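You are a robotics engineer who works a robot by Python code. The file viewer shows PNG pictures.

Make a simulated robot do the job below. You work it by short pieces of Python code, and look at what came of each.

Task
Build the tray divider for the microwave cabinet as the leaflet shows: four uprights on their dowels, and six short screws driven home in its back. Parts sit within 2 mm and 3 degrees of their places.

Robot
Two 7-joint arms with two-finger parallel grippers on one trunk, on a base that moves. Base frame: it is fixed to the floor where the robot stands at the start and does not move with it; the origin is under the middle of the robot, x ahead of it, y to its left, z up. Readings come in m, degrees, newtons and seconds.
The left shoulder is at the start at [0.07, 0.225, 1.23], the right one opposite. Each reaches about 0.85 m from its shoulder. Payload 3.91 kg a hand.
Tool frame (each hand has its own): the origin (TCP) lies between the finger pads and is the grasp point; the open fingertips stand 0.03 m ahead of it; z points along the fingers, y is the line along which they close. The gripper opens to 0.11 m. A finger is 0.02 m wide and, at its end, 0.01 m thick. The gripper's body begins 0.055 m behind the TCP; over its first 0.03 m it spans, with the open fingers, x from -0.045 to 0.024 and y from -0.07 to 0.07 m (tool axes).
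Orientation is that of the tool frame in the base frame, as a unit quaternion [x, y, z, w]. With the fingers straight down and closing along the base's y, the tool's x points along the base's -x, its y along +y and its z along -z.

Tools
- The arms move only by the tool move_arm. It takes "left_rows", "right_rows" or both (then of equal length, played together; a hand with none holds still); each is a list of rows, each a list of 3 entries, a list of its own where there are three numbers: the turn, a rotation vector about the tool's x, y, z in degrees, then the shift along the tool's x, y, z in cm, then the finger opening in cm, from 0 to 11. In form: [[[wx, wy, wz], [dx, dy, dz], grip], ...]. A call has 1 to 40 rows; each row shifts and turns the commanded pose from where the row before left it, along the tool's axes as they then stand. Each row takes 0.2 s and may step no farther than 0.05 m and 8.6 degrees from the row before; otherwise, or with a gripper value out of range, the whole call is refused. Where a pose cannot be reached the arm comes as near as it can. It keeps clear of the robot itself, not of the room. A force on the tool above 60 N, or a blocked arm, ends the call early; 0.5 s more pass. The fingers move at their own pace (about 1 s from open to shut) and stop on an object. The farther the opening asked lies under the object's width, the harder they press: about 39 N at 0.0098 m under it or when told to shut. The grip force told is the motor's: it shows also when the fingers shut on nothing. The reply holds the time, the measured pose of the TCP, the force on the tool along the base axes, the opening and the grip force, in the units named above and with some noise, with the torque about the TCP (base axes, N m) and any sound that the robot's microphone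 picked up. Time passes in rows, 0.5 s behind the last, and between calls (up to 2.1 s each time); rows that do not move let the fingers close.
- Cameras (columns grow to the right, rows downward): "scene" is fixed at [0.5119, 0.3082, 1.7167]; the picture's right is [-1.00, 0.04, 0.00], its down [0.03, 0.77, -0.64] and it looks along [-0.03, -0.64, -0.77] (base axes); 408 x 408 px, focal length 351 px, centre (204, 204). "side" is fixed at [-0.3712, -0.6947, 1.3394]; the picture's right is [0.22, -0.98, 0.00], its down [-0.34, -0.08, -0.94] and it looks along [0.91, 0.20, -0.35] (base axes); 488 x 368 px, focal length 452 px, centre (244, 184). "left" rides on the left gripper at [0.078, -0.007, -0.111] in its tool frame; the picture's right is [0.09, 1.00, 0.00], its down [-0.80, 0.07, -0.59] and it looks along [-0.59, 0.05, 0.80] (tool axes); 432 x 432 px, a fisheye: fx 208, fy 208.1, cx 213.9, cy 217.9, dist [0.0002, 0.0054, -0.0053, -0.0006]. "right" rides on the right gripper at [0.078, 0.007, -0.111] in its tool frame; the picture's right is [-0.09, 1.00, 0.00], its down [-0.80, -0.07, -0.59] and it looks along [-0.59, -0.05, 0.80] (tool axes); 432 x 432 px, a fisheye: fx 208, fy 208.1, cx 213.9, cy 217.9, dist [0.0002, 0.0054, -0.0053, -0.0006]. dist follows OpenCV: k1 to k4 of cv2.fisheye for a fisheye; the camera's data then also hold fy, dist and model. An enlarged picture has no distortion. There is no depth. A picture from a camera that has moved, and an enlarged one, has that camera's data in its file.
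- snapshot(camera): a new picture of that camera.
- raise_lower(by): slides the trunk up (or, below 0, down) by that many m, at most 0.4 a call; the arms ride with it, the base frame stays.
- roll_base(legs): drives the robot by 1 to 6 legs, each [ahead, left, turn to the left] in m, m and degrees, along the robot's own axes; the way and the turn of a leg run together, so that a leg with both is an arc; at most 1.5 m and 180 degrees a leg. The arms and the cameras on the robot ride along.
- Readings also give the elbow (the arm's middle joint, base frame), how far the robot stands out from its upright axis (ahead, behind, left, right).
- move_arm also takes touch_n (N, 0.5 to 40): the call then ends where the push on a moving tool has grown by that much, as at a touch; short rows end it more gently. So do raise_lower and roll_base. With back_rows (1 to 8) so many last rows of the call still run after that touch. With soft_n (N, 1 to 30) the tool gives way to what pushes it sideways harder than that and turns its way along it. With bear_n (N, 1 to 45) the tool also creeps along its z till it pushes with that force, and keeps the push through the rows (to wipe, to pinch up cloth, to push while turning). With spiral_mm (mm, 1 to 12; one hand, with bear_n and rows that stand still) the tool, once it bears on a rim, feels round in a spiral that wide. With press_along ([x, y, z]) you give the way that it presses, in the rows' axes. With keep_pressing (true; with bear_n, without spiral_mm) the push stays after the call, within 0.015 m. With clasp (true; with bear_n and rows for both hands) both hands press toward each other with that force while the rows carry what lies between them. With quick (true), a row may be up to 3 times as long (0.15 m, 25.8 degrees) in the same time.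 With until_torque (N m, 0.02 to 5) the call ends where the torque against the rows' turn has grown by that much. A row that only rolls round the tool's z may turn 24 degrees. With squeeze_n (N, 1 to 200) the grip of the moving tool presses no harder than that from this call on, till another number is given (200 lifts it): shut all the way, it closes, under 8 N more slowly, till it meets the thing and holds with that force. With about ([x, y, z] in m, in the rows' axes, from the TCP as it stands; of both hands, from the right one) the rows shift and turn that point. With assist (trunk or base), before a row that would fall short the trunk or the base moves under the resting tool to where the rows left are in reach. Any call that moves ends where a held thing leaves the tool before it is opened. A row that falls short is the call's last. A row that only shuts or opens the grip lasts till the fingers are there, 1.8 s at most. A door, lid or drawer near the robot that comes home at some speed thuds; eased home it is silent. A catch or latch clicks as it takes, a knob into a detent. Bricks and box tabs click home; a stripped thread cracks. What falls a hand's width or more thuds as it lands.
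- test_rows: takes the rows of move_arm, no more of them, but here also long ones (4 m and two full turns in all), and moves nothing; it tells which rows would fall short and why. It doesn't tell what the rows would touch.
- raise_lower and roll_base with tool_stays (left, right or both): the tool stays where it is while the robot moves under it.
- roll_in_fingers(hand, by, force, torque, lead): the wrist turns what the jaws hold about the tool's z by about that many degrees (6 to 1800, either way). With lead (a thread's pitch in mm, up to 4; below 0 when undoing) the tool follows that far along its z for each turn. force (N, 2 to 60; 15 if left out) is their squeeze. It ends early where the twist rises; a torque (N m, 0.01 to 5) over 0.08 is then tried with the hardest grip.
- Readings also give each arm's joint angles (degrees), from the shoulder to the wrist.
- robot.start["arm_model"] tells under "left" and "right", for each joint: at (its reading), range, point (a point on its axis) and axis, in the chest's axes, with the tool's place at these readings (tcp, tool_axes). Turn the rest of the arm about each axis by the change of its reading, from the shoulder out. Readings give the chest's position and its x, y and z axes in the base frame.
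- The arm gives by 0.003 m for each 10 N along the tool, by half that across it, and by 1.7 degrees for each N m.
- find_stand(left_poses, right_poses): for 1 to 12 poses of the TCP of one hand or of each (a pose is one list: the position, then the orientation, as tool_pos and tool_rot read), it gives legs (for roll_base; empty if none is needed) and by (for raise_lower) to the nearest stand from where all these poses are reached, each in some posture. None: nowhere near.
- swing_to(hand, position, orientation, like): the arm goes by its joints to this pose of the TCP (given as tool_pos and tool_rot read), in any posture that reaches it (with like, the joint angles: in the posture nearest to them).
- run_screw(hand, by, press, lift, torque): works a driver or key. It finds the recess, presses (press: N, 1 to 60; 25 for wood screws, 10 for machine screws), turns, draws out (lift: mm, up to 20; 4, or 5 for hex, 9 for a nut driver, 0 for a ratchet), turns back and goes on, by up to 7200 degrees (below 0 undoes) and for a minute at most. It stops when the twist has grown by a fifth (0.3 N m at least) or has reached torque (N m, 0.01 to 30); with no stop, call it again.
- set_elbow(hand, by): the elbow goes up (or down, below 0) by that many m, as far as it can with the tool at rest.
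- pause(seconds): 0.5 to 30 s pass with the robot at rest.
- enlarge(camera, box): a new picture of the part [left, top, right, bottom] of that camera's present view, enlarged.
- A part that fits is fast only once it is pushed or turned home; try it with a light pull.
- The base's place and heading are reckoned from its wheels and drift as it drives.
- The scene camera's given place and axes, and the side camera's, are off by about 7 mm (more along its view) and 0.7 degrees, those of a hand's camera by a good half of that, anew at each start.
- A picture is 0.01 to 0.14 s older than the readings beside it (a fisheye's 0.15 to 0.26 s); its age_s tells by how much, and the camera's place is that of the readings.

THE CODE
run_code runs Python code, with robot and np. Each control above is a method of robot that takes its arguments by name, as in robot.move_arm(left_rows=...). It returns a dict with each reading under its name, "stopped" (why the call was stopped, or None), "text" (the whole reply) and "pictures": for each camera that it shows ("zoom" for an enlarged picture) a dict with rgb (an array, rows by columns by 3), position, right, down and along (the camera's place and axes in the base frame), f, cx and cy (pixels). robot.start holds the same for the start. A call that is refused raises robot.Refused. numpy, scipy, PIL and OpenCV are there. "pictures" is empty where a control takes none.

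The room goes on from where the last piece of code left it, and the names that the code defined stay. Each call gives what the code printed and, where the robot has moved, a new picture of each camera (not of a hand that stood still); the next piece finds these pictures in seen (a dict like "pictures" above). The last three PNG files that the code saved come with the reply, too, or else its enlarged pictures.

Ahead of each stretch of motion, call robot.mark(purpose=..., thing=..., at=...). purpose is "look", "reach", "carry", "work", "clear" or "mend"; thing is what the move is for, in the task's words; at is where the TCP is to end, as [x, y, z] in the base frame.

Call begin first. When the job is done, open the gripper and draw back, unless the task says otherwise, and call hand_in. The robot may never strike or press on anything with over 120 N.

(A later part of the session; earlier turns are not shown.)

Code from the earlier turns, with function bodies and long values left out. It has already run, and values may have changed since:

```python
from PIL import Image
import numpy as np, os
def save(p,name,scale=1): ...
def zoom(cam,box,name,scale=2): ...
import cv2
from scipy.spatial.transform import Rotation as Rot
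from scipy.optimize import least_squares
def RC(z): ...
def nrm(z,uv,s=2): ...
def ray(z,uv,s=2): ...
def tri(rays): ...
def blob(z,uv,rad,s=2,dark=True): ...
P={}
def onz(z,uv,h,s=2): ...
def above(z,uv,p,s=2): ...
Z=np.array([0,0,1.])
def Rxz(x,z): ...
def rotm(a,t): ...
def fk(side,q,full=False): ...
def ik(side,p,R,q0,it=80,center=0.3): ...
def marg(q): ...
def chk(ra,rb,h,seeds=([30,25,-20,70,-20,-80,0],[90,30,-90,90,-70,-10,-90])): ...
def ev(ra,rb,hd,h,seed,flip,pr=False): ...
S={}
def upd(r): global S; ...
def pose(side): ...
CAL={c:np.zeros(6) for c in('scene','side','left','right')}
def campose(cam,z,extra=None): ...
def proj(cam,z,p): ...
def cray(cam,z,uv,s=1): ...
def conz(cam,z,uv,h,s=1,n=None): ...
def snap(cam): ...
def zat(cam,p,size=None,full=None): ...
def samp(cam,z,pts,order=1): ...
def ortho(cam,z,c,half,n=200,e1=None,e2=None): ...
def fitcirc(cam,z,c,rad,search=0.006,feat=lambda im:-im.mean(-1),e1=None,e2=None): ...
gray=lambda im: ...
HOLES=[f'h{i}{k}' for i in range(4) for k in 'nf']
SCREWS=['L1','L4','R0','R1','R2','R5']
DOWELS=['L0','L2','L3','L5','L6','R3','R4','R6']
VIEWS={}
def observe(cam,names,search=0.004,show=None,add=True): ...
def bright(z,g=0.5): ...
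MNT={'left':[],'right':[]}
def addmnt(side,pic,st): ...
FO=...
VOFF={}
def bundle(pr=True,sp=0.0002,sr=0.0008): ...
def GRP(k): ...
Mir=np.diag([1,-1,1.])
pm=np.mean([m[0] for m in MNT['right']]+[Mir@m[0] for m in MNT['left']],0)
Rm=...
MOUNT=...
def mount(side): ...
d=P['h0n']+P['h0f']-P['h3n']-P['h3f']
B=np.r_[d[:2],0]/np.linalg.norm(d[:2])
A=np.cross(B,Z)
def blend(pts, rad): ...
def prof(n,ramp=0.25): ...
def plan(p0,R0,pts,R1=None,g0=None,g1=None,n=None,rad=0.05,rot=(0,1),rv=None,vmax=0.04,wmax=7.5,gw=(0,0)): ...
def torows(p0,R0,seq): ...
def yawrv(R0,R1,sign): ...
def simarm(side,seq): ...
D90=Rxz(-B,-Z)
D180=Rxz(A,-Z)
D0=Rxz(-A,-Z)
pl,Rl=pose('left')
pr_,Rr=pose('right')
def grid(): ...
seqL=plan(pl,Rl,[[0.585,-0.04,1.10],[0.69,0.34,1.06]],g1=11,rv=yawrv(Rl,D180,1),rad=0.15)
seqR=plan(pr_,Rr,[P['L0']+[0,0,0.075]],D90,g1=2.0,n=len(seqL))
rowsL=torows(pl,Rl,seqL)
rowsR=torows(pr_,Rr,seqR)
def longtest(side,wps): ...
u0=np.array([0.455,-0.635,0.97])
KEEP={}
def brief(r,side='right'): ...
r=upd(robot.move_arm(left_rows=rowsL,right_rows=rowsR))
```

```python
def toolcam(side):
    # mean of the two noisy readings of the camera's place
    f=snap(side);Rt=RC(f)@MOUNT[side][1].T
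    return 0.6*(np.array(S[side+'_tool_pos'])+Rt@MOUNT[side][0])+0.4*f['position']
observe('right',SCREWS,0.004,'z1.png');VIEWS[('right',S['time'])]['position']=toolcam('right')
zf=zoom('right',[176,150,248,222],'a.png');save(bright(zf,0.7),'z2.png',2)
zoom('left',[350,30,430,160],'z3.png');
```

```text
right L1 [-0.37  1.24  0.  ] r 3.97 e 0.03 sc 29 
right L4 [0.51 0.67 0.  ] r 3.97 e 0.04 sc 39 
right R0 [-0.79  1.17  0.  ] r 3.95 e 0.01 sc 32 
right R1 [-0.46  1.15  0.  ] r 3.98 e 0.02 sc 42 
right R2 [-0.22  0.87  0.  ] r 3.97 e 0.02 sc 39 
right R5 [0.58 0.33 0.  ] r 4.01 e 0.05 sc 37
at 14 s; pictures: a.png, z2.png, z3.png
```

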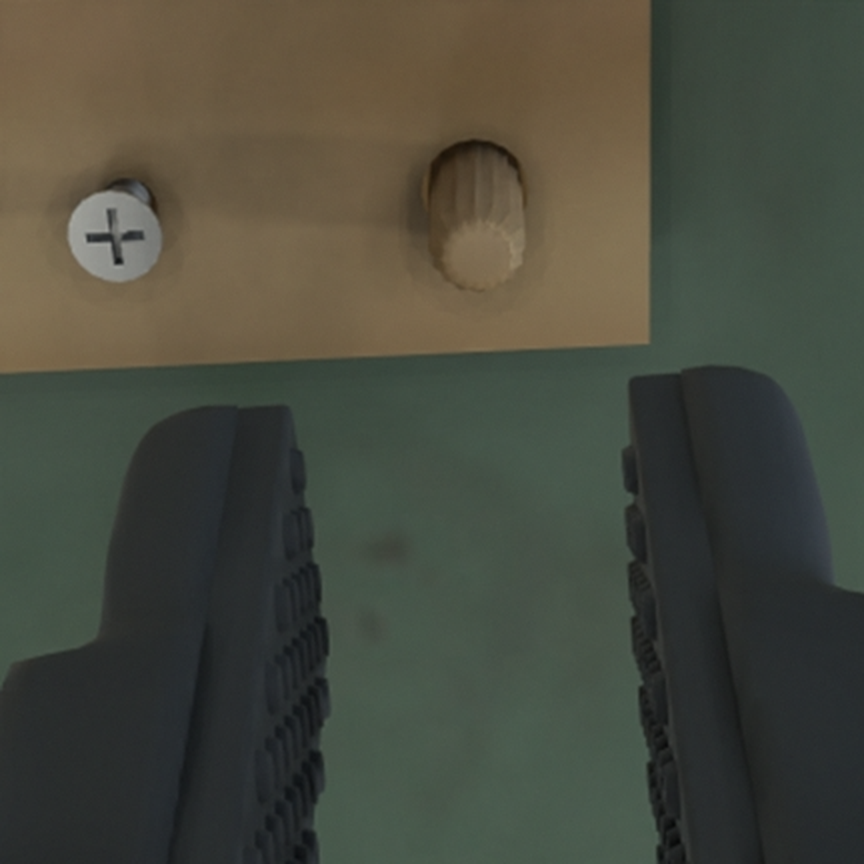

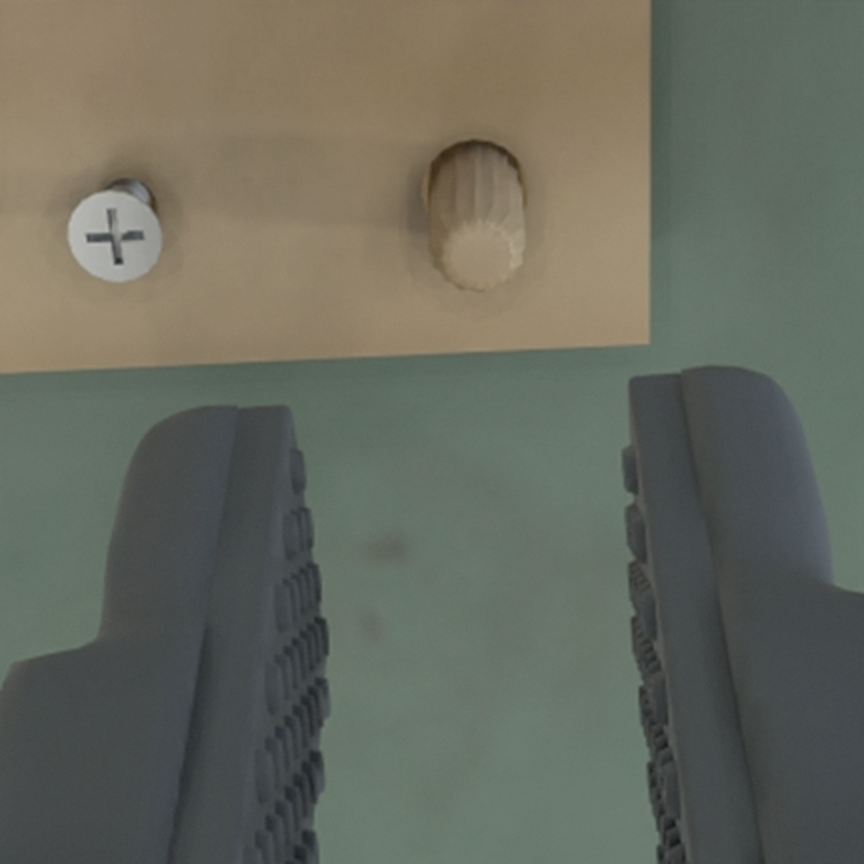

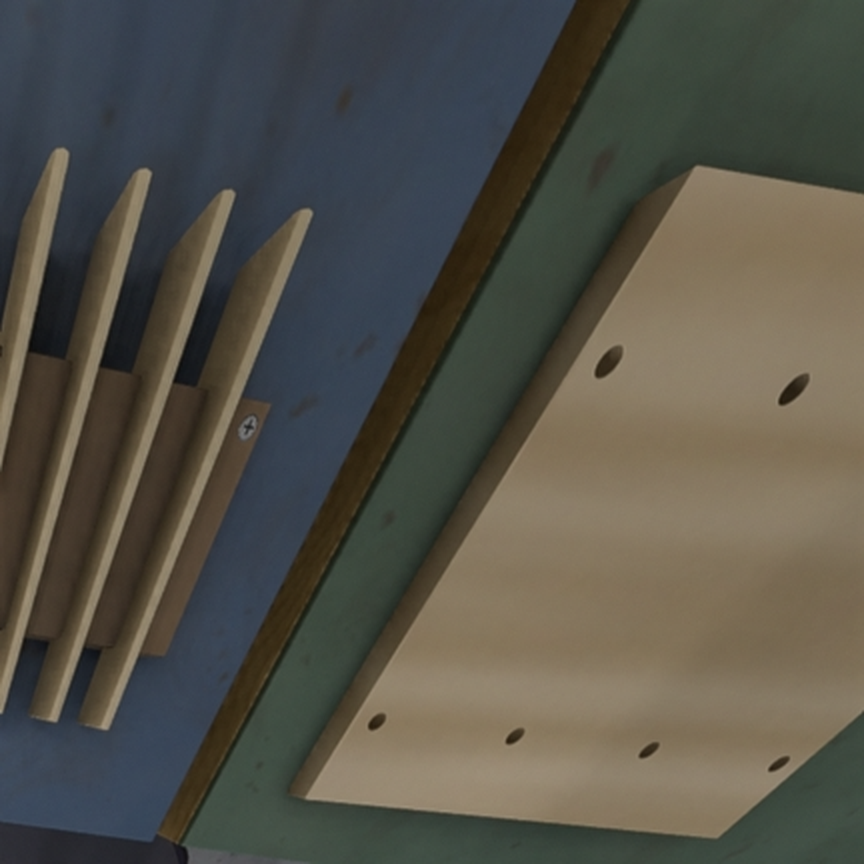

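```python
FO+=[('right',nrm(zf,(290,405)),1,-1,0.0201),('right',nrm(zf,(629,378)),1,1,0.0201)]
observe('left',HOLES,0.005,'z1.png');VIEWS[('left',S['time'])]['position']=toolcam('left')
bundle(sp=0.0004);grid()
def toolest(side,vid):
    z=VIEWS[vid];o,R=campose(side,z,CAL[side]+VOFF[vid]);mp,mR=MOUNT[side];c=CAL[side]
    Rt=R@(mR@cv2.Rodrigues(c[:3].copy())[0]).T;return o-Rt@(mp+mR@c[3:]),Rt
pe,Re=toolest('right',('right',S['time']));print(pe,P['L0'],np.degrees(Rot.from_matrix(Re@D90.T).as_rotvec()))
def overlay(cam,z,segs,name,scale=2,g=1):
    im=np.array(Image.fromarray(bright(z,g)).resize((z['rgb'].shape[1]*scale,z['rgb'].shape[0]*scale),Image.LANCZOS))
    for sgm in segs:
        uv=proj(cam,z,np.array(sgm))*scale-.5;cv2.polylines(im,[np.round(uv*16).astype(np.int32)],False,(255,0,0),1,cv2.LINE_AA,4)
    if name: save(im,name)
    return im
def circ(c,r,e1=None,e2=None):
    t=np.linspace(0,2*np.pi,37)[:,None];return np.array(c)+r*np.cos(t)*(A if e1 is None else e1)+r*np.sin(t)*(B if e2 is None else e2)
def fixed(z,cam,vid):
    z=dict(z);o,R=campose(cam,VIEWS[vid],VOFF.get(vid,np.zeros(6)));z['position']=o;z['right'],z['down'],z['along']=R.T;return z
zz=fixed(zf,'right',('right',S['time']))
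overlay('right',zz,[circ(P['L0'],0.003),circ(P['L0']-0.014*Z,0.0043),circ(P['L1'],0.004)],'z1.png');
zs=zat('side',P['L0']+0.015*Z);overlay('side',zs,[circ(P['L0'],0.003),circ(P['L0']-0.014*Z,0.0043)]+[[pe+Re@[sx*0.0095,sy*0.01,0.0297] for sx in(-1,1)] for sy in(-1,1)],'z2.png',g=0.7);
```

```text
left h0n [-2.71 -2.3   0.  ] r 3.95 e 0.03 sc 70 
left h0f [-1.8  -2.12  0.  ] r 4.04 e 0.02 sc 73 
left h1n [-2.84 -3.24  0.  ] r 3.95 e 0.07 sc 67 
left h1f [-1.82 -2.95  0.  ] r 4.02 e 0.03 sc 86 
left h2n [-3.05 -4.28  0.  ] r 3.89 e 0.04 sc 62 
left h2f [7.97 3.48 0.  ] r 4.00 e 0.00 sc 0 BAD
left h3n [-3.2  -5.42  0.  ] r 3.87 e 0.05 sc 69 
left h3f [7.97 3.48 0.  ] r 4.00 e 0.00 sc 0 BAD
scene [-0.86 -0.5  -0.26] [ 0.69  0.26 -5.13] sd [0.07 0.07 0.06] [1.24 1.35 0.78]
side [-0.13  0.03 -0.2 ] [ 0.1  -4.64 -4.08] sd [0.04 0.05 0.04] [1.05 0.97 1.07]
left [-0.47 -0.02 -0.03] [0.48 1.95 1.77] sd [0.06 0.06 0.05] [0.21 0.35 0.64]
right [-0.01  0.04 -0.02] [-1.19 -1.44  1.17] sd [0.08 0.06 0.05] [0.2  0.37 0.66]
finger [ 9.5355  0.7075 29.6847] 0.21077559929098252
('left', 5.7) 14 rms 0.055 [-0.03  0.06 -0.01 -0.05  0.01 -0.05]
('right', 5.7) 14 rms 0.061 [-0.01 -0.01  0.03  0.15  0.27 -0.01]
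('scene', 0) 14 rms 0.042 
('side', 0) 13 rms 0.037 
('right', 14.4) 6 rms 0.043 [ 0.    0.03 -0.02  0.14 -0.16  0.13]
('left', 14.4) 6 rms 0.027 [ 0.02 -0.06  0.03  0.07  0.02  0.04]
h0n [0.6565 0.0457 0.8644] [0.33 0.34 0.72]
h3f [ 0.6795 -0.2242  0.8645] [0.34 0.33 0.72]
R0 [ 0.4834 -0.3833  0.8798] [0.37 0.33 0.73]
R5 [ 0.6206 -0.4434  0.8798] [0.42 0.37 0.73]
[ 0.4969 -0.3551  0.9576] [ 0.4955 -0.3559  0.8848] [-0.0835  0.1601 -0.0312]
at 14 s; pictures: z1.png, z2.png
```

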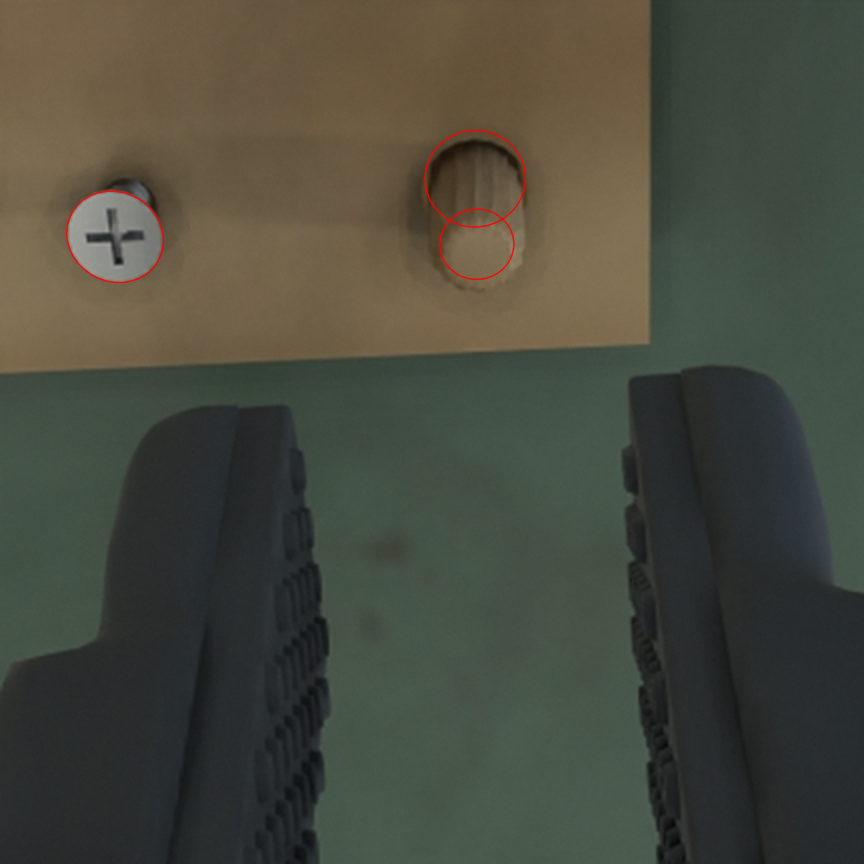

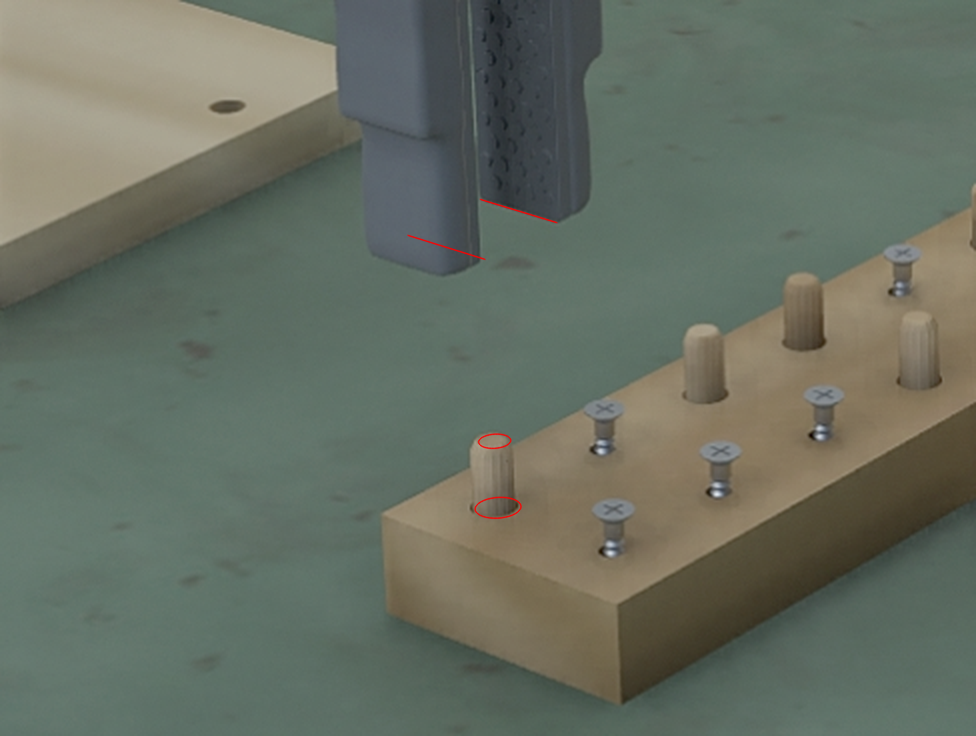

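```python
DOFF=0.0007*B+0.0003*Z
EST={'right':(pe,Re),'left':toolest('left',('left',S['time']))}
def mv(side,seq,pr=True,**kw):
    p0,R0=EST[side];rows=torows(p0,R0,seq)
    r=upd(robot.move_arm(**{side+'_rows':rows},**kw))
    pm,Rm_=pose(side)
    if r['stopped'] is None and not any(k in kw for k in('bear_n','soft_n')) and np.linalg.norm(pm-seq[-1][0])<0.004: EST[side]=(0.6*seq[-1][0]+0.4*pm,seq[-1][1])
    else: EST[side]=(pm,Rm_)
    if pr: brief(r,side);print('   off mm',np.round((pm-seq[-1][0])*1000,1),'deg',np.degrees(Rot.from_matrix(Rm_@seq[-1][1].T).as_rotvec()).round(2))
    return r
def hold(seq,g,n=1): return seq+[(seq[-1][0],seq[-1][1],g)]*n
tgt=P['L0']+DOFF+0.018*Z
seq=hold(hold(plan(*EST['right'],[tgt],D90,g1=2.0,vmax=0.015),2.0),0)
r=mv('right',seq)
z=zoom('right',[176,150,248,222],'z1.png');save(zat('side',P['L0']+0.015*Z),'z2.png',2)
```

```text
t 16.5 stop None right [0.4952, -0.3549, 0.902] F [0.8, -0.2, -0.3] M [0.0, -0.01, 0.01] w 0.0062 39.2 q [-6.6, 67.1, -31.2, 108.8, -59.8, -33.3, 26.1]
   > right joints allow a turn about the tool's z of: [170.0, -200.0]
   off mm [-0.6  0.3 -1.1] deg [ 0.16 -0.03  0.09]
at 17 s; pictures: scene, right, side, z1.png, z2.png
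```

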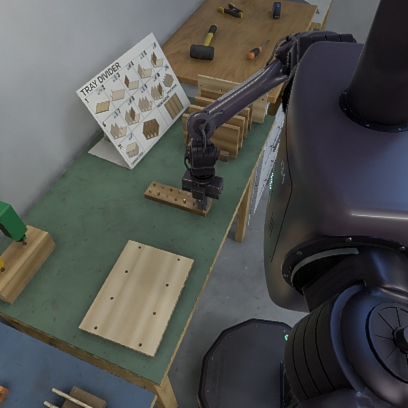

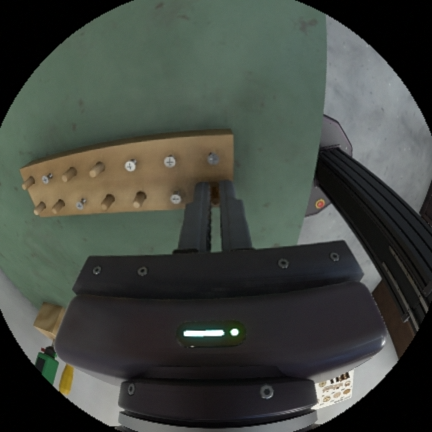

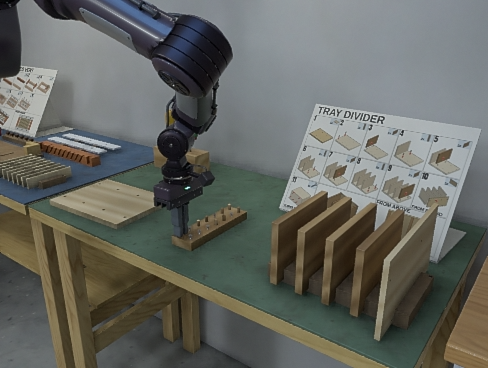

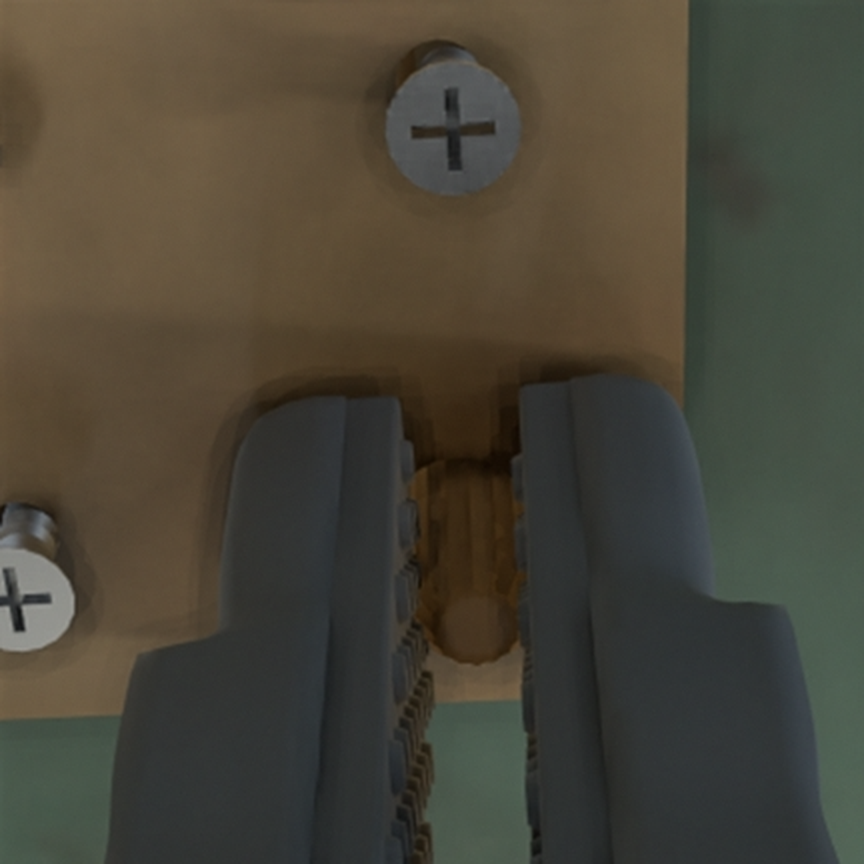

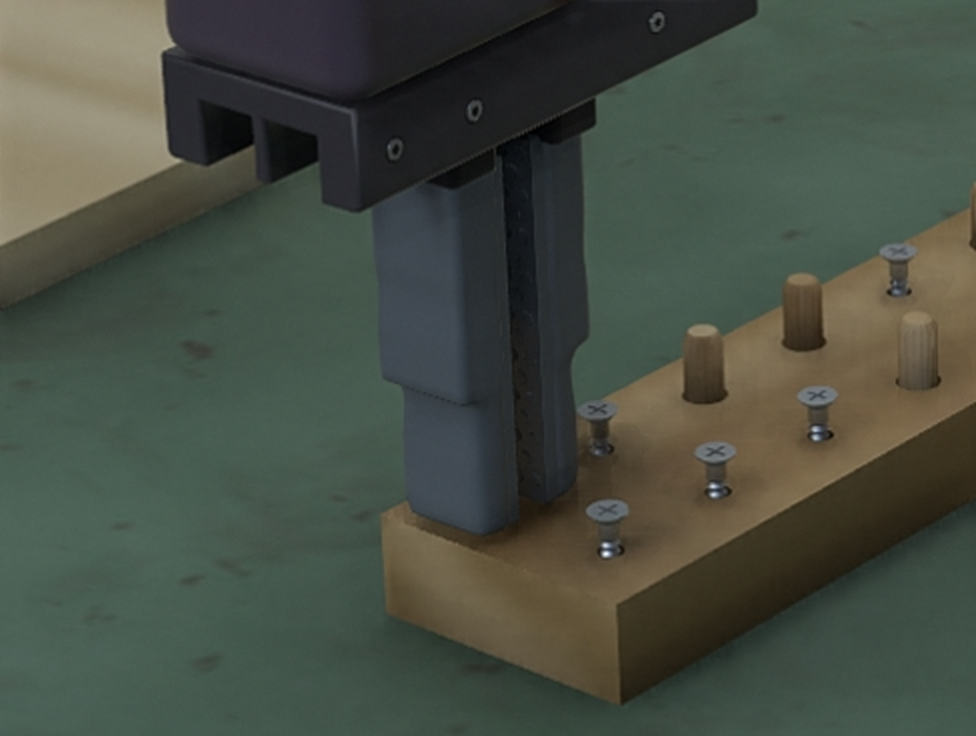

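```python
robot.mark(purpose='carry',thing='first dowel',at=(P['h0n']+0.038*Z).tolist())
p0=EST['right'][0]
seq=plan(*EST['right'],[p0+0.055*Z,np.r_[P['h0n'][:2],p0[2]+0.055],P['h0n']+0.060*Z],D90,g1=0,rad=0.028,vmax=0.035)
r=mv('right',seq)
z=zoom('right',[176,140,248,212],'z1.png');save(zat('side',P['h0n']+0.015*Z),'z2.png',2);save(zat('scene',P['h0n']+0.015*Z),'z3.png',2)
```

```text
t 21.0 stop None right [0.6567, 0.0454, 0.9237] F [0.2, -0.8, -0.2] M [-0.02, 0.02, 0.02] w 0.0062 38.9 q [67.9, -4.9, -107.4, 71.6, -68.2, -16.4, 88.1]
   > right joints allow a turn about the tool's z of: [100.0, -160.0]
   off mm [ 0.2 -0.3 -0.7] deg [-0.03 -0.16  0.09]
at 21 s; pictures: scene, right, side, z1.png, z2.png, z3.png
```

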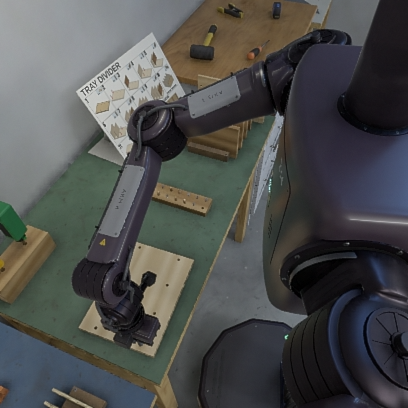

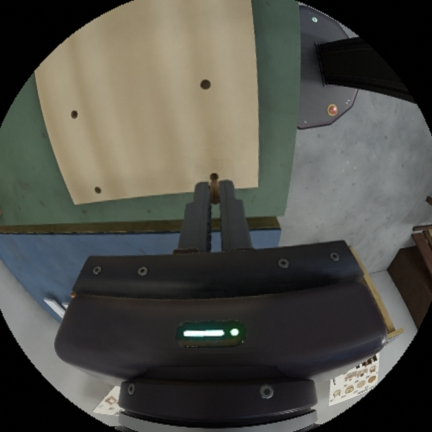

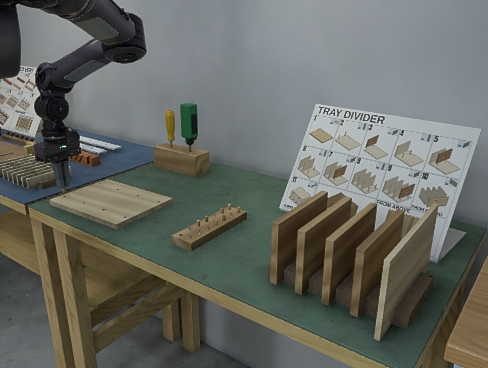

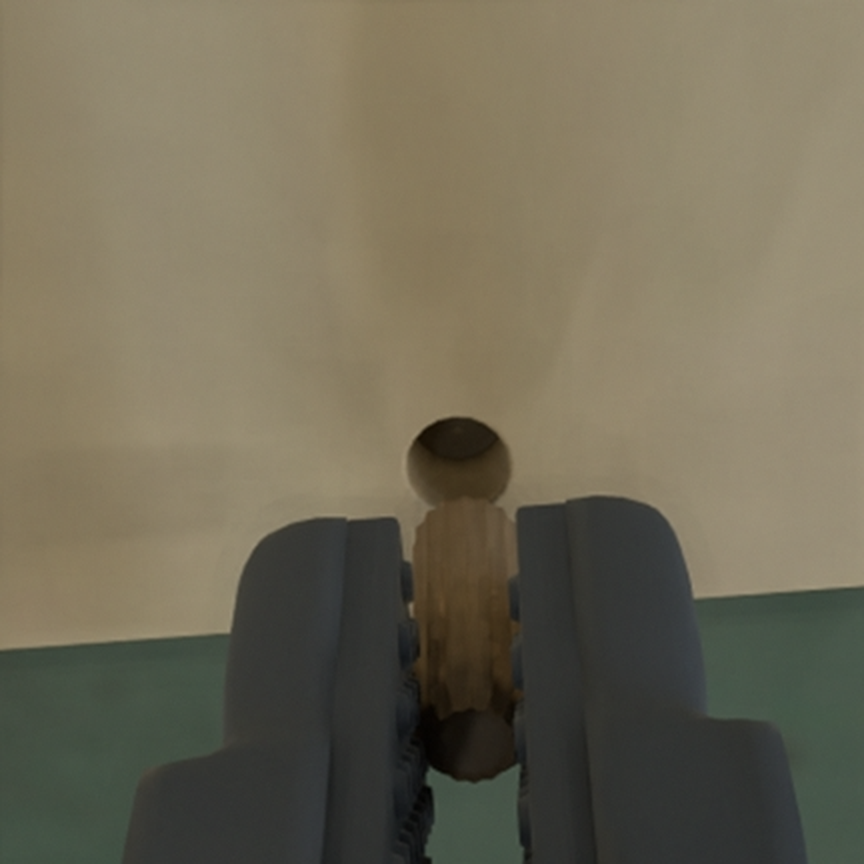

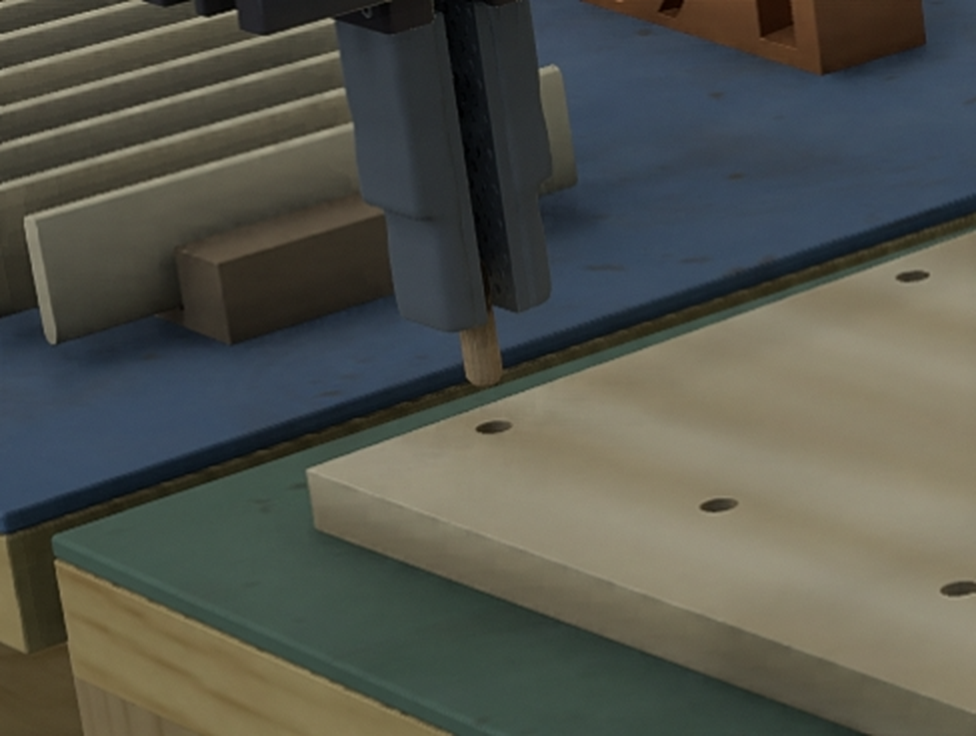

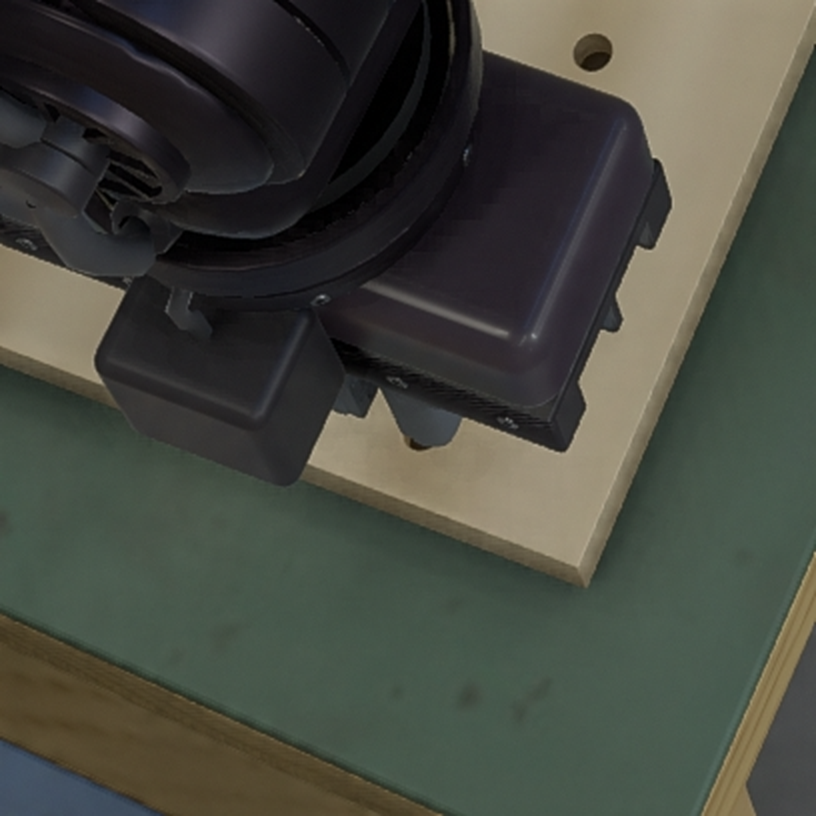

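```python
observe('right',['h0n','h0f','h1n','h1f'],0.003);VIEWS[('right',S['time'])]['position']=toolcam('right')
bundle(sp=0.0004)
pe,Re=toolest('right',('right',S['time']));EST['right']=(pe,Re);print(pe,P['h0n'],np.degrees(Rot.from_matrix(Re@D90.T).as_rotvec()))
def dowelsegs(tip,ax=Z,L=0.03): return [circ(tip,0.003),circ(tip+0.002*ax,0.004),circ(tip+(L-0.002)*ax,0.004),circ(tip+L*ax,0.003)]
tip=pe+Re@[0,0,0.0477]
def crop(im,cam,z,p,half=150,scale=2,out=440):
    u,v=(proj(cam,z,p)*scale).astype(int);pad=np.pad(im,((half,half),(half,half),(0,0)));return cv2.resize(pad[v:v+2*half,u:u+2*half],(out,out),interpolation=cv2.INTER_CUBIC)
def look3(p,segs,name,cams=('right','side','left'),mm=22):
    ims=[];raw=[]
    for c in cams:
        z=zat(c,p)
        if c in LASTV: z=fixed(z,c,LASTV[c])
        half=int(np.linalg.norm(proj(c,z,p+RC(z)[:,0]*mm/1000)-proj(c,z,p))*4)
        ims.append(crop(overlay(c,z,segs,None,4,0.75),c,z,p,half,4));raw.append(crop(overlay(c,z,[],None,4,0.75),c,z,p,half,4))
    save(np.vstack([np.hstack(ims),np.hstack(raw)]),name)
LASTV={'right':('right',S['time']),'left':('left',14.4)}
look3(tip,dowelsegs(tip)+[circ(P['h0n'],0.004)],'z1.png')
print('tip-hole A,B,Z mm',np.round(np.array([A,B,Z])@(tip-P['h0n'])*1000,2))
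```

```text
right h0n [ 0.47 -0.99  0.  ] r 4.07 e 0.03 sc 71 
right h0f [ 0.03 -0.82  0.  ] r 4.03 e 0.02 sc 66 
right h1n [ 0.42 -0.57  0.  ] r 3.89 e 0.02 sc 85 
right h1f [ 0.16 -0.34  0.  ] r 4.02 e 0.03 sc 86 
scene [-0.86 -0.49 -0.24] [ 0.45  0.16 -5.53] sd [0.07 0.07 0.05] [1.22 1.32 0.73]
side [-0.13  0.06 -0.2 ] [-0.2  -4.6  -4.53] sd [0.04 0.05 0.03] [1.03 0.97 1.02]
left [-0.48 -0.03 -0.03] [0.51 1.95 1.55] sd [0.06 0.06 0.05] [0.21 0.35 0.62]
right [-0.01  0.02 -0.  ] [-1.15 -1.43  0.87] sd [0.07 0.06 0.05] [0.19 0.37 0.63]
finger [ 9.5531  0.7853 29.6892] 0.16860258764573216
('left', 5.7) 14 rms 0.056 [-0.04  0.05  0.   -0.01  0.07  0.03]
('right', 5.7) 14 rms 0.061 [-0.01 -0.02  0.03  0.13  0.31  0.04]
('scene', 0) 14 rms 0.040 
('side', 0) 13 rms 0.039 
('right', 14.4) 6 rms 0.043 [ 0.    0.03 -0.02  0.04 -0.2   0.3 ]
('left', 14.4) 6 rms 0.029 [ 0.04 -0.07  0.02 -0.07 -0.14 -0.05]
('right', 21.0) 4 rms 0.051 [ 0.01  0.02  0.    0.44 -0.1  -0.38]
h0n [0.6569 0.0457 0.8643] [0.29 0.31 0.69]
h3f [ 0.6797 -0.2243  0.8644] [0.31 0.3  0.7 ]
R0 [ 0.4834 -0.3834  0.8798] [0.36 0.31 0.71]
R5 [ 0.6207 -0.4436  0.8798] [0.4  0.34 0.71]
[0.6558 0.0448 0.9238] [0.6569 0.0457 0.8643] [ 0.0344 -0.0504  0.1683]
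tip-hole A,B,Z mm [-0.57 -1.23 11.78]
at 21 s; pictures: z1.png
```

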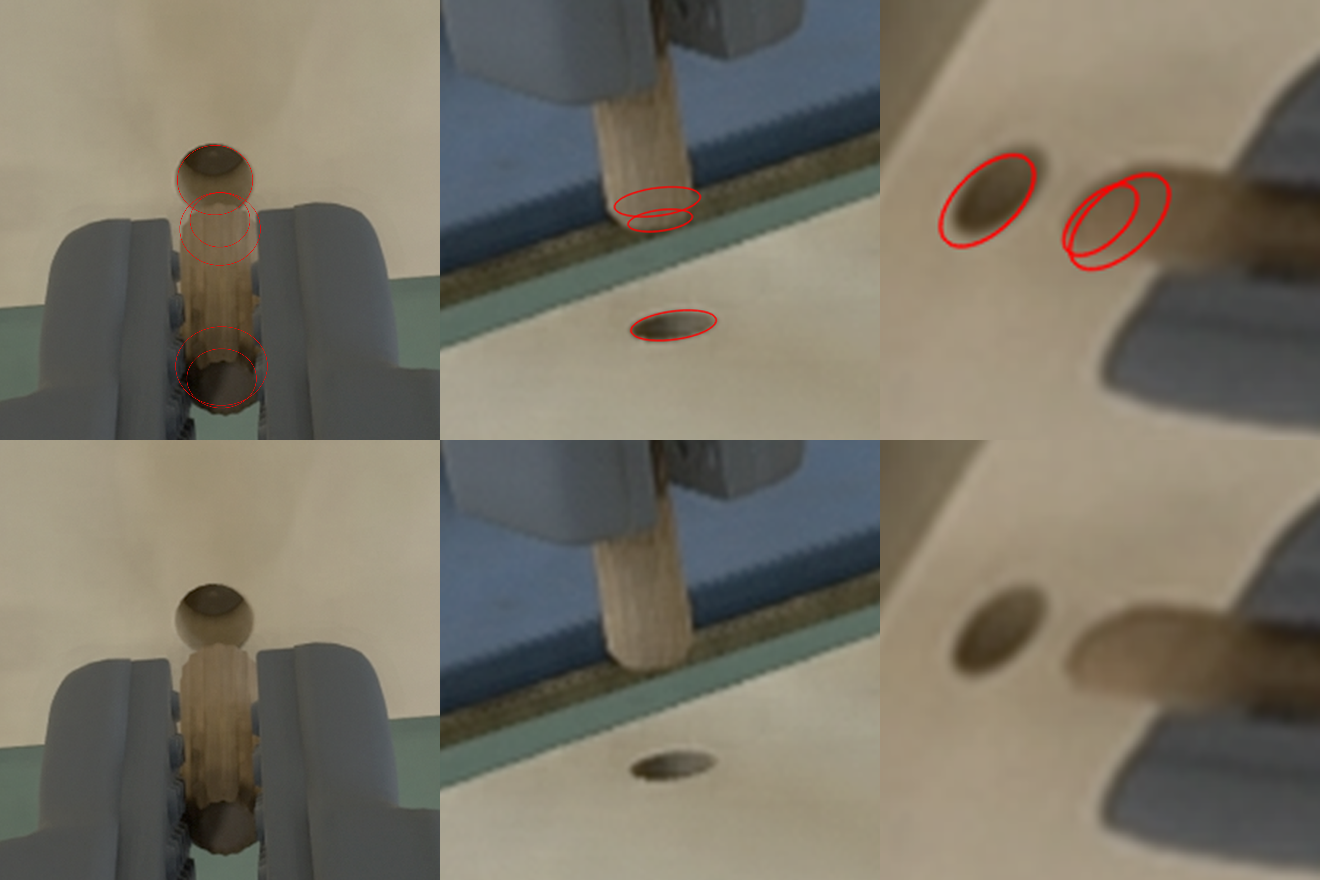

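```python
robot.mark(purpose='work',thing='first dowel into the base',at=(P['h0n']+0.038*Z).tolist())
tgt=pe+0.00027*A-0.025*Z
seq=plan(pe,Re,[tgt],Re,g1=0,n=8)
r=mv('right',seq,touch_n=12)
look3(P['h0n']+0.005*Z,[circ(P['h0n'],0.004)],'z1.png',('side','left'))
```

```text
t 23.3 stop stopped in row 8 (right hand): the force on the tool changed by as much as was asked; the commanded pose now lies on the row's line, as far along as the tool got right [0.6564, 0.0446, 0.9046] F [1.8, -0.2, -1.7] M [-0.03, 0.03, 0.05] w 0.0062 39.7 q [66.6, -6.1, -109.9, 68.5, -65.3, -15.8, 86.7]
   > right joints allow a turn about the tool's z of: [130.0, -140.0]
   > stopped in row 8 (right hand): the force on the tool changed by as much as was asked; the commanded pose now lies on the row's line, as far along as the tool got
   off mm [ 0.3 -0.1  5.8] deg [-0.06 -0.11 -0.08]
at 23 s; pictures: scene, right, side, z1.png
```

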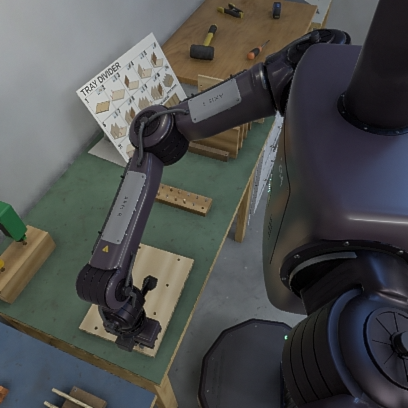

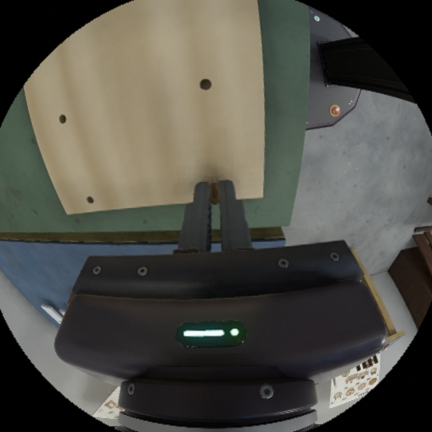

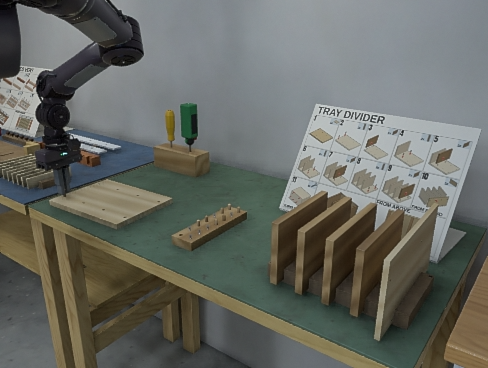

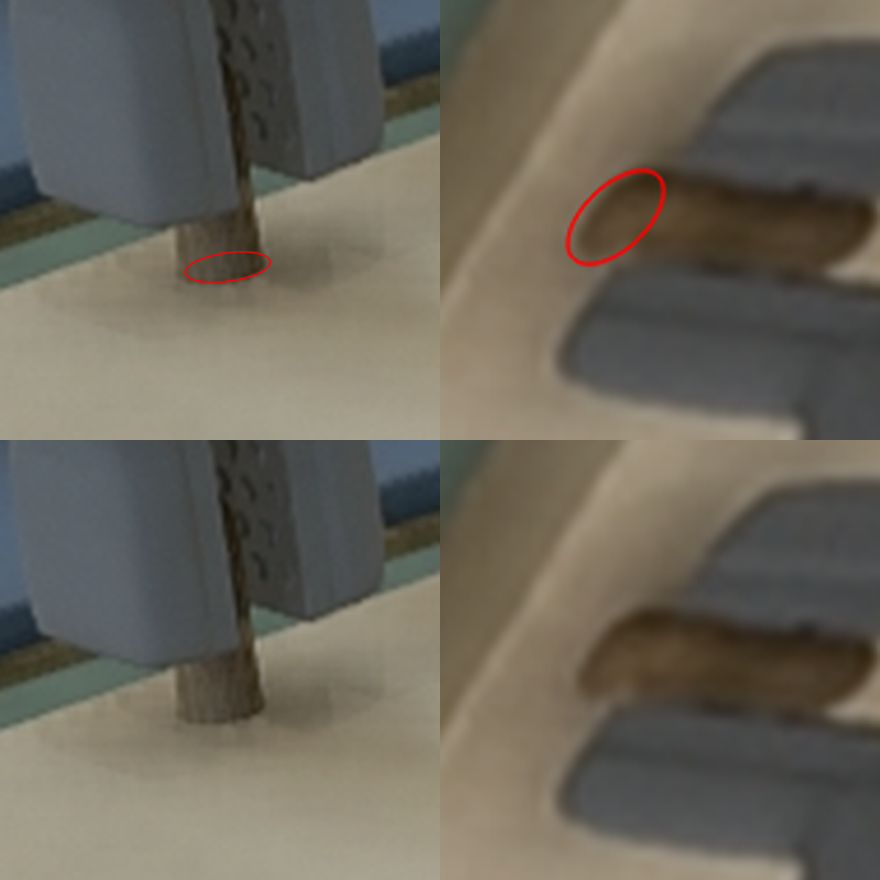

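```python
still=lambda n,g:[[[0,0,0],[0,0,0],g]]*n
r=upd(robot.move_arm(right_rows=still(7,0),bear_n=32));brief(r)
look3(P['h0n']+0.005*Z,[circ(P['h0n'],0.004)],'z1.png',('side','left'))
z=zoom('right',[176,140,248,212],'z2.png')
```

```text
t 25.1 stop None right [0.6561, 0.0464, 0.895] F [-1.0, -3.5, 30.3] M [-0.09, 0.1, -0.04] w 0.0062 39.3 q [65.2, -7.2, -110.5, 65.2, -64.1, -15.5, 84.8]
   > right joints allow a turn about the tool's z of: [190.0, -120.0]
at 25 s; pictures: scene, right, side, z1.png, z2.png
```

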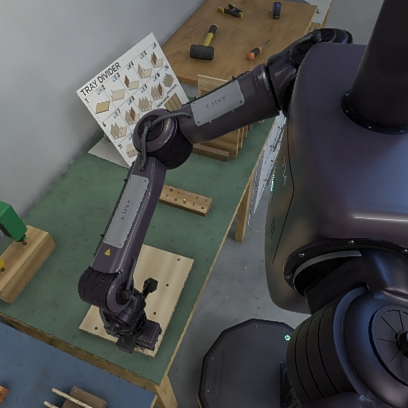

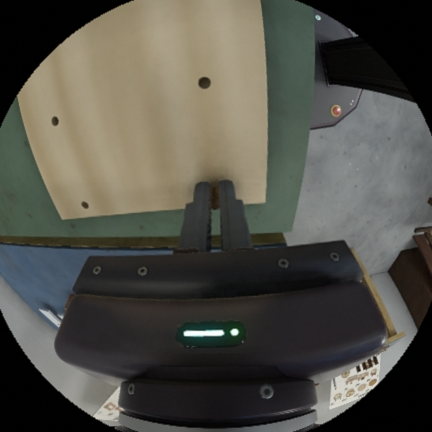

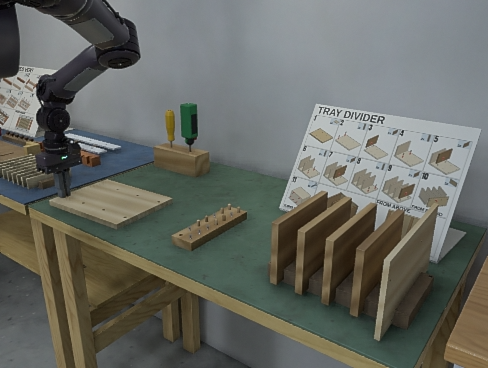

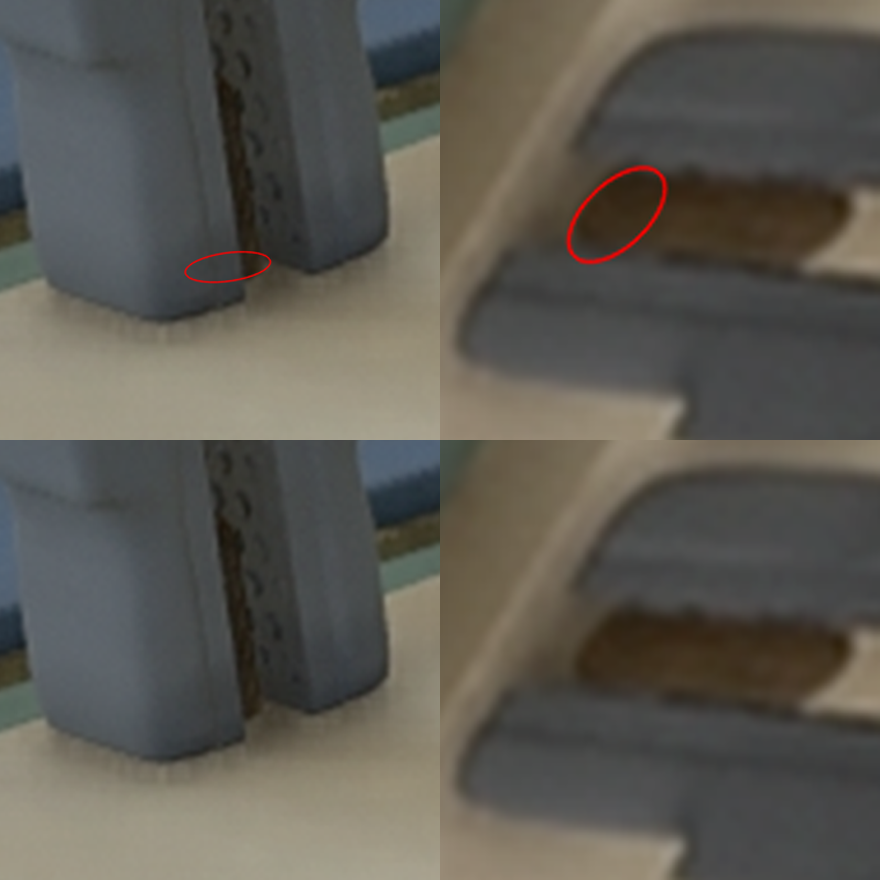

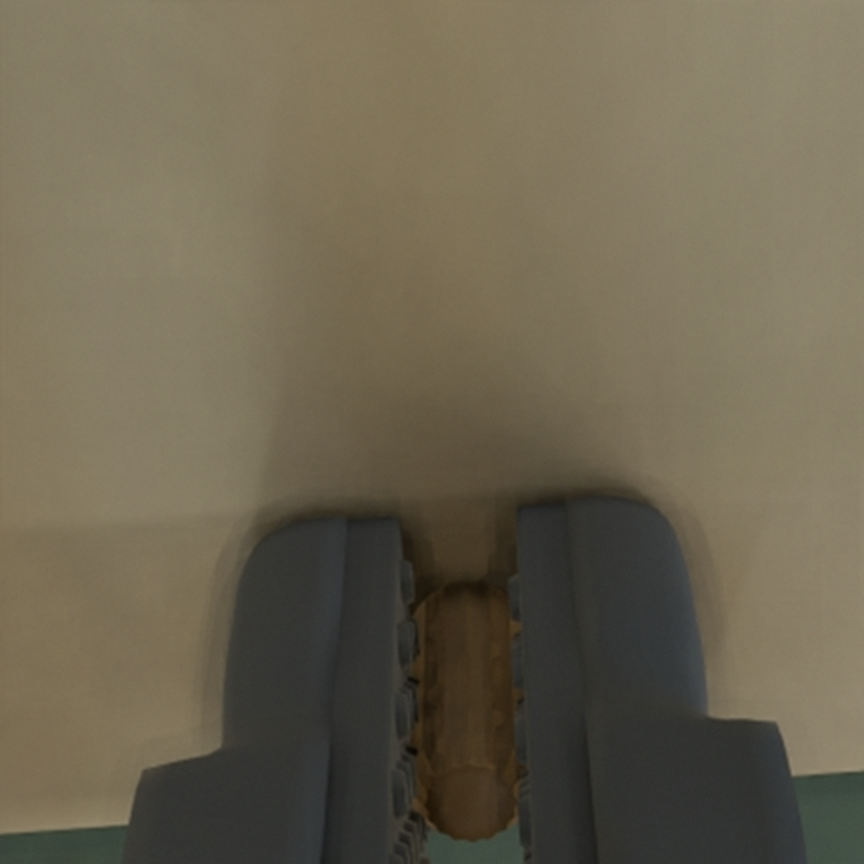

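```python
def pnp(side,names,search=0.003,pr=True):
    # hand pose from known holes, readings as a weak prior
    f=snap(side);vid=(side,S['time']);obs=[]
    for k in names:
        z=zat(side,P[k],full=f);p,r,e,sc=fitcirc(side,z,P[k],0.004,search)
        if e<0.00012 and sc>25 and abs(r-0.004)<0.0004: obs.append((k,nrm(z,proj(side,z,p),1)))
    V={q:z[q] for q in z if q!='rgb'};V['position']=toolcam(side);VIEWS2[vid]=V
    def fn(x):
        o,R=campose(side,V,CAL[side]+x);q=(np.array([P[k] for k,_ in obs])-o)@R
        return np.r_[((q[:,:2]/q[:,2:]-np.array([u for _,u in obs]))*q[:,2:]).ravel()/0.00008,x[:3]/0.001,x[3:]/0.001]
    s=least_squares(fn,np.zeros(6),x_scale=0.001);VOFF[vid]=s.x;LASTV[side]=vid
    if pr: print('pnp',[k for k,_ in obs],np.degrees(s.x[:3]).round(2),(s.x[3:]*1000).round(2),'res %.2f'%(np.abs(s.fun[:-6]).max()*0.08))
    return toolest(side,vid)
VIEWS2={}
def getV(vid): return VIEWS2.get(vid) or VIEWS[vid]
def toolest(side,vid):
    o,R=campose(side,getV(vid),CAL[side]+VOFF[vid]);mp,mR=MOUNT[side];c=CAL[side]
    Rt=R@(mR@cv2.Rodrigues(c[:3].copy())[0]).T;return o-Rt@(mp+mR@c[3:]),Rt
def fixed(z,cam,vid):
    z=dict(z);o,R=campose(cam,getV(vid),VOFF.get(vid,np.zeros(6)));z['position']=o;z['right'],z['down'],z['along']=R.T;return z
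def rebase(cams=(('side',HOLES),('scene',HOLES)),pr=True):
    # planar shift and turn of the base board from the fixed cameras
    a=[];b=[];w=[]
    for cam,names in cams:
        f=snap(cam)
        for k in names:
            p,r,e,sc=fitcirc(cam,zat(cam,P[k],full=f),P[k],0.004,0.004)
            if e<0.00015 and sc>55 and abs(r-0.004)<0.0003: a.append(P[k]);b.append(p);w.append(1 if cam=='scene' else 0.5)
    a=np.array(a);b=np.array(b);w=np.array(w);c=np.mean([P[k] for k in HOLES],0)
    s=least_squares(lambda x:(((a-c)@rotm(Z,x[2]).T+c+[x[0],x[1],0]-b)[:,:2]*w[:,None]).ravel(),np.zeros(3),loss='soft_l1',f_scale=0.0002)
    for k in HOLES: P[k]=rotm(Z,s.x[2])@(P[k]-c)+c+[s.x[0],s.x[1],0]
    global A,B,D90,D180,D0
    A=rotm(Z,s.x[2])@A;B=rotm(Z,s.x[2])@B;D90=Rxz(-B,-Z);D180=Rxz(A,-Z);D0=Rxz(-A,-Z)
    if pr: print('base moved',len(a),(s.x[:2]*1000).round(2),'deg %.3f'%np.degrees(s.x[2]),'res %.2f'%(1000*np.abs(s.fun).max()))
rebase((('side',HOLES[1:]),('scene',['h2n','h3n','h3f'])))
pe,Re=pnp('right',['h0f','h1n','h1f']);print(pe-P['h0n'])
ims=[]
for cam,k in(('right','h1n'),('scene','h3n'),('right','h1f')):
    z=zat(cam,P[k]);z=fixed(z,cam,LASTV[cam]) if cam=='right' else z
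    half=int(np.linalg.norm(proj(cam,z,P[k]+RC(z)[:,0]*0.008)-proj(cam,z,P[k]))*4)
    ims.append(np.vstack([crop(overlay(cam,z,sg,None,4,0.6),cam,z,P[k],half,4) for sg in([circ(P[k]-d*Z,0.004) for d in(0,0.008,0.010,0.012)],[])]))
save(np.hstack(ims),'z1.png')
```

```text
base moved 9 [-0.63  0.22] deg 0.226 res 0.24
pnp ['h0f', 'h1n', 'h1f'] [ 0.02  0.05 -0.06] [ 0.14 -0.77 -0.07] res 0.11
[ 0.0001 -0.0003  0.0304]
at 25 s; pictures: z1.png
```

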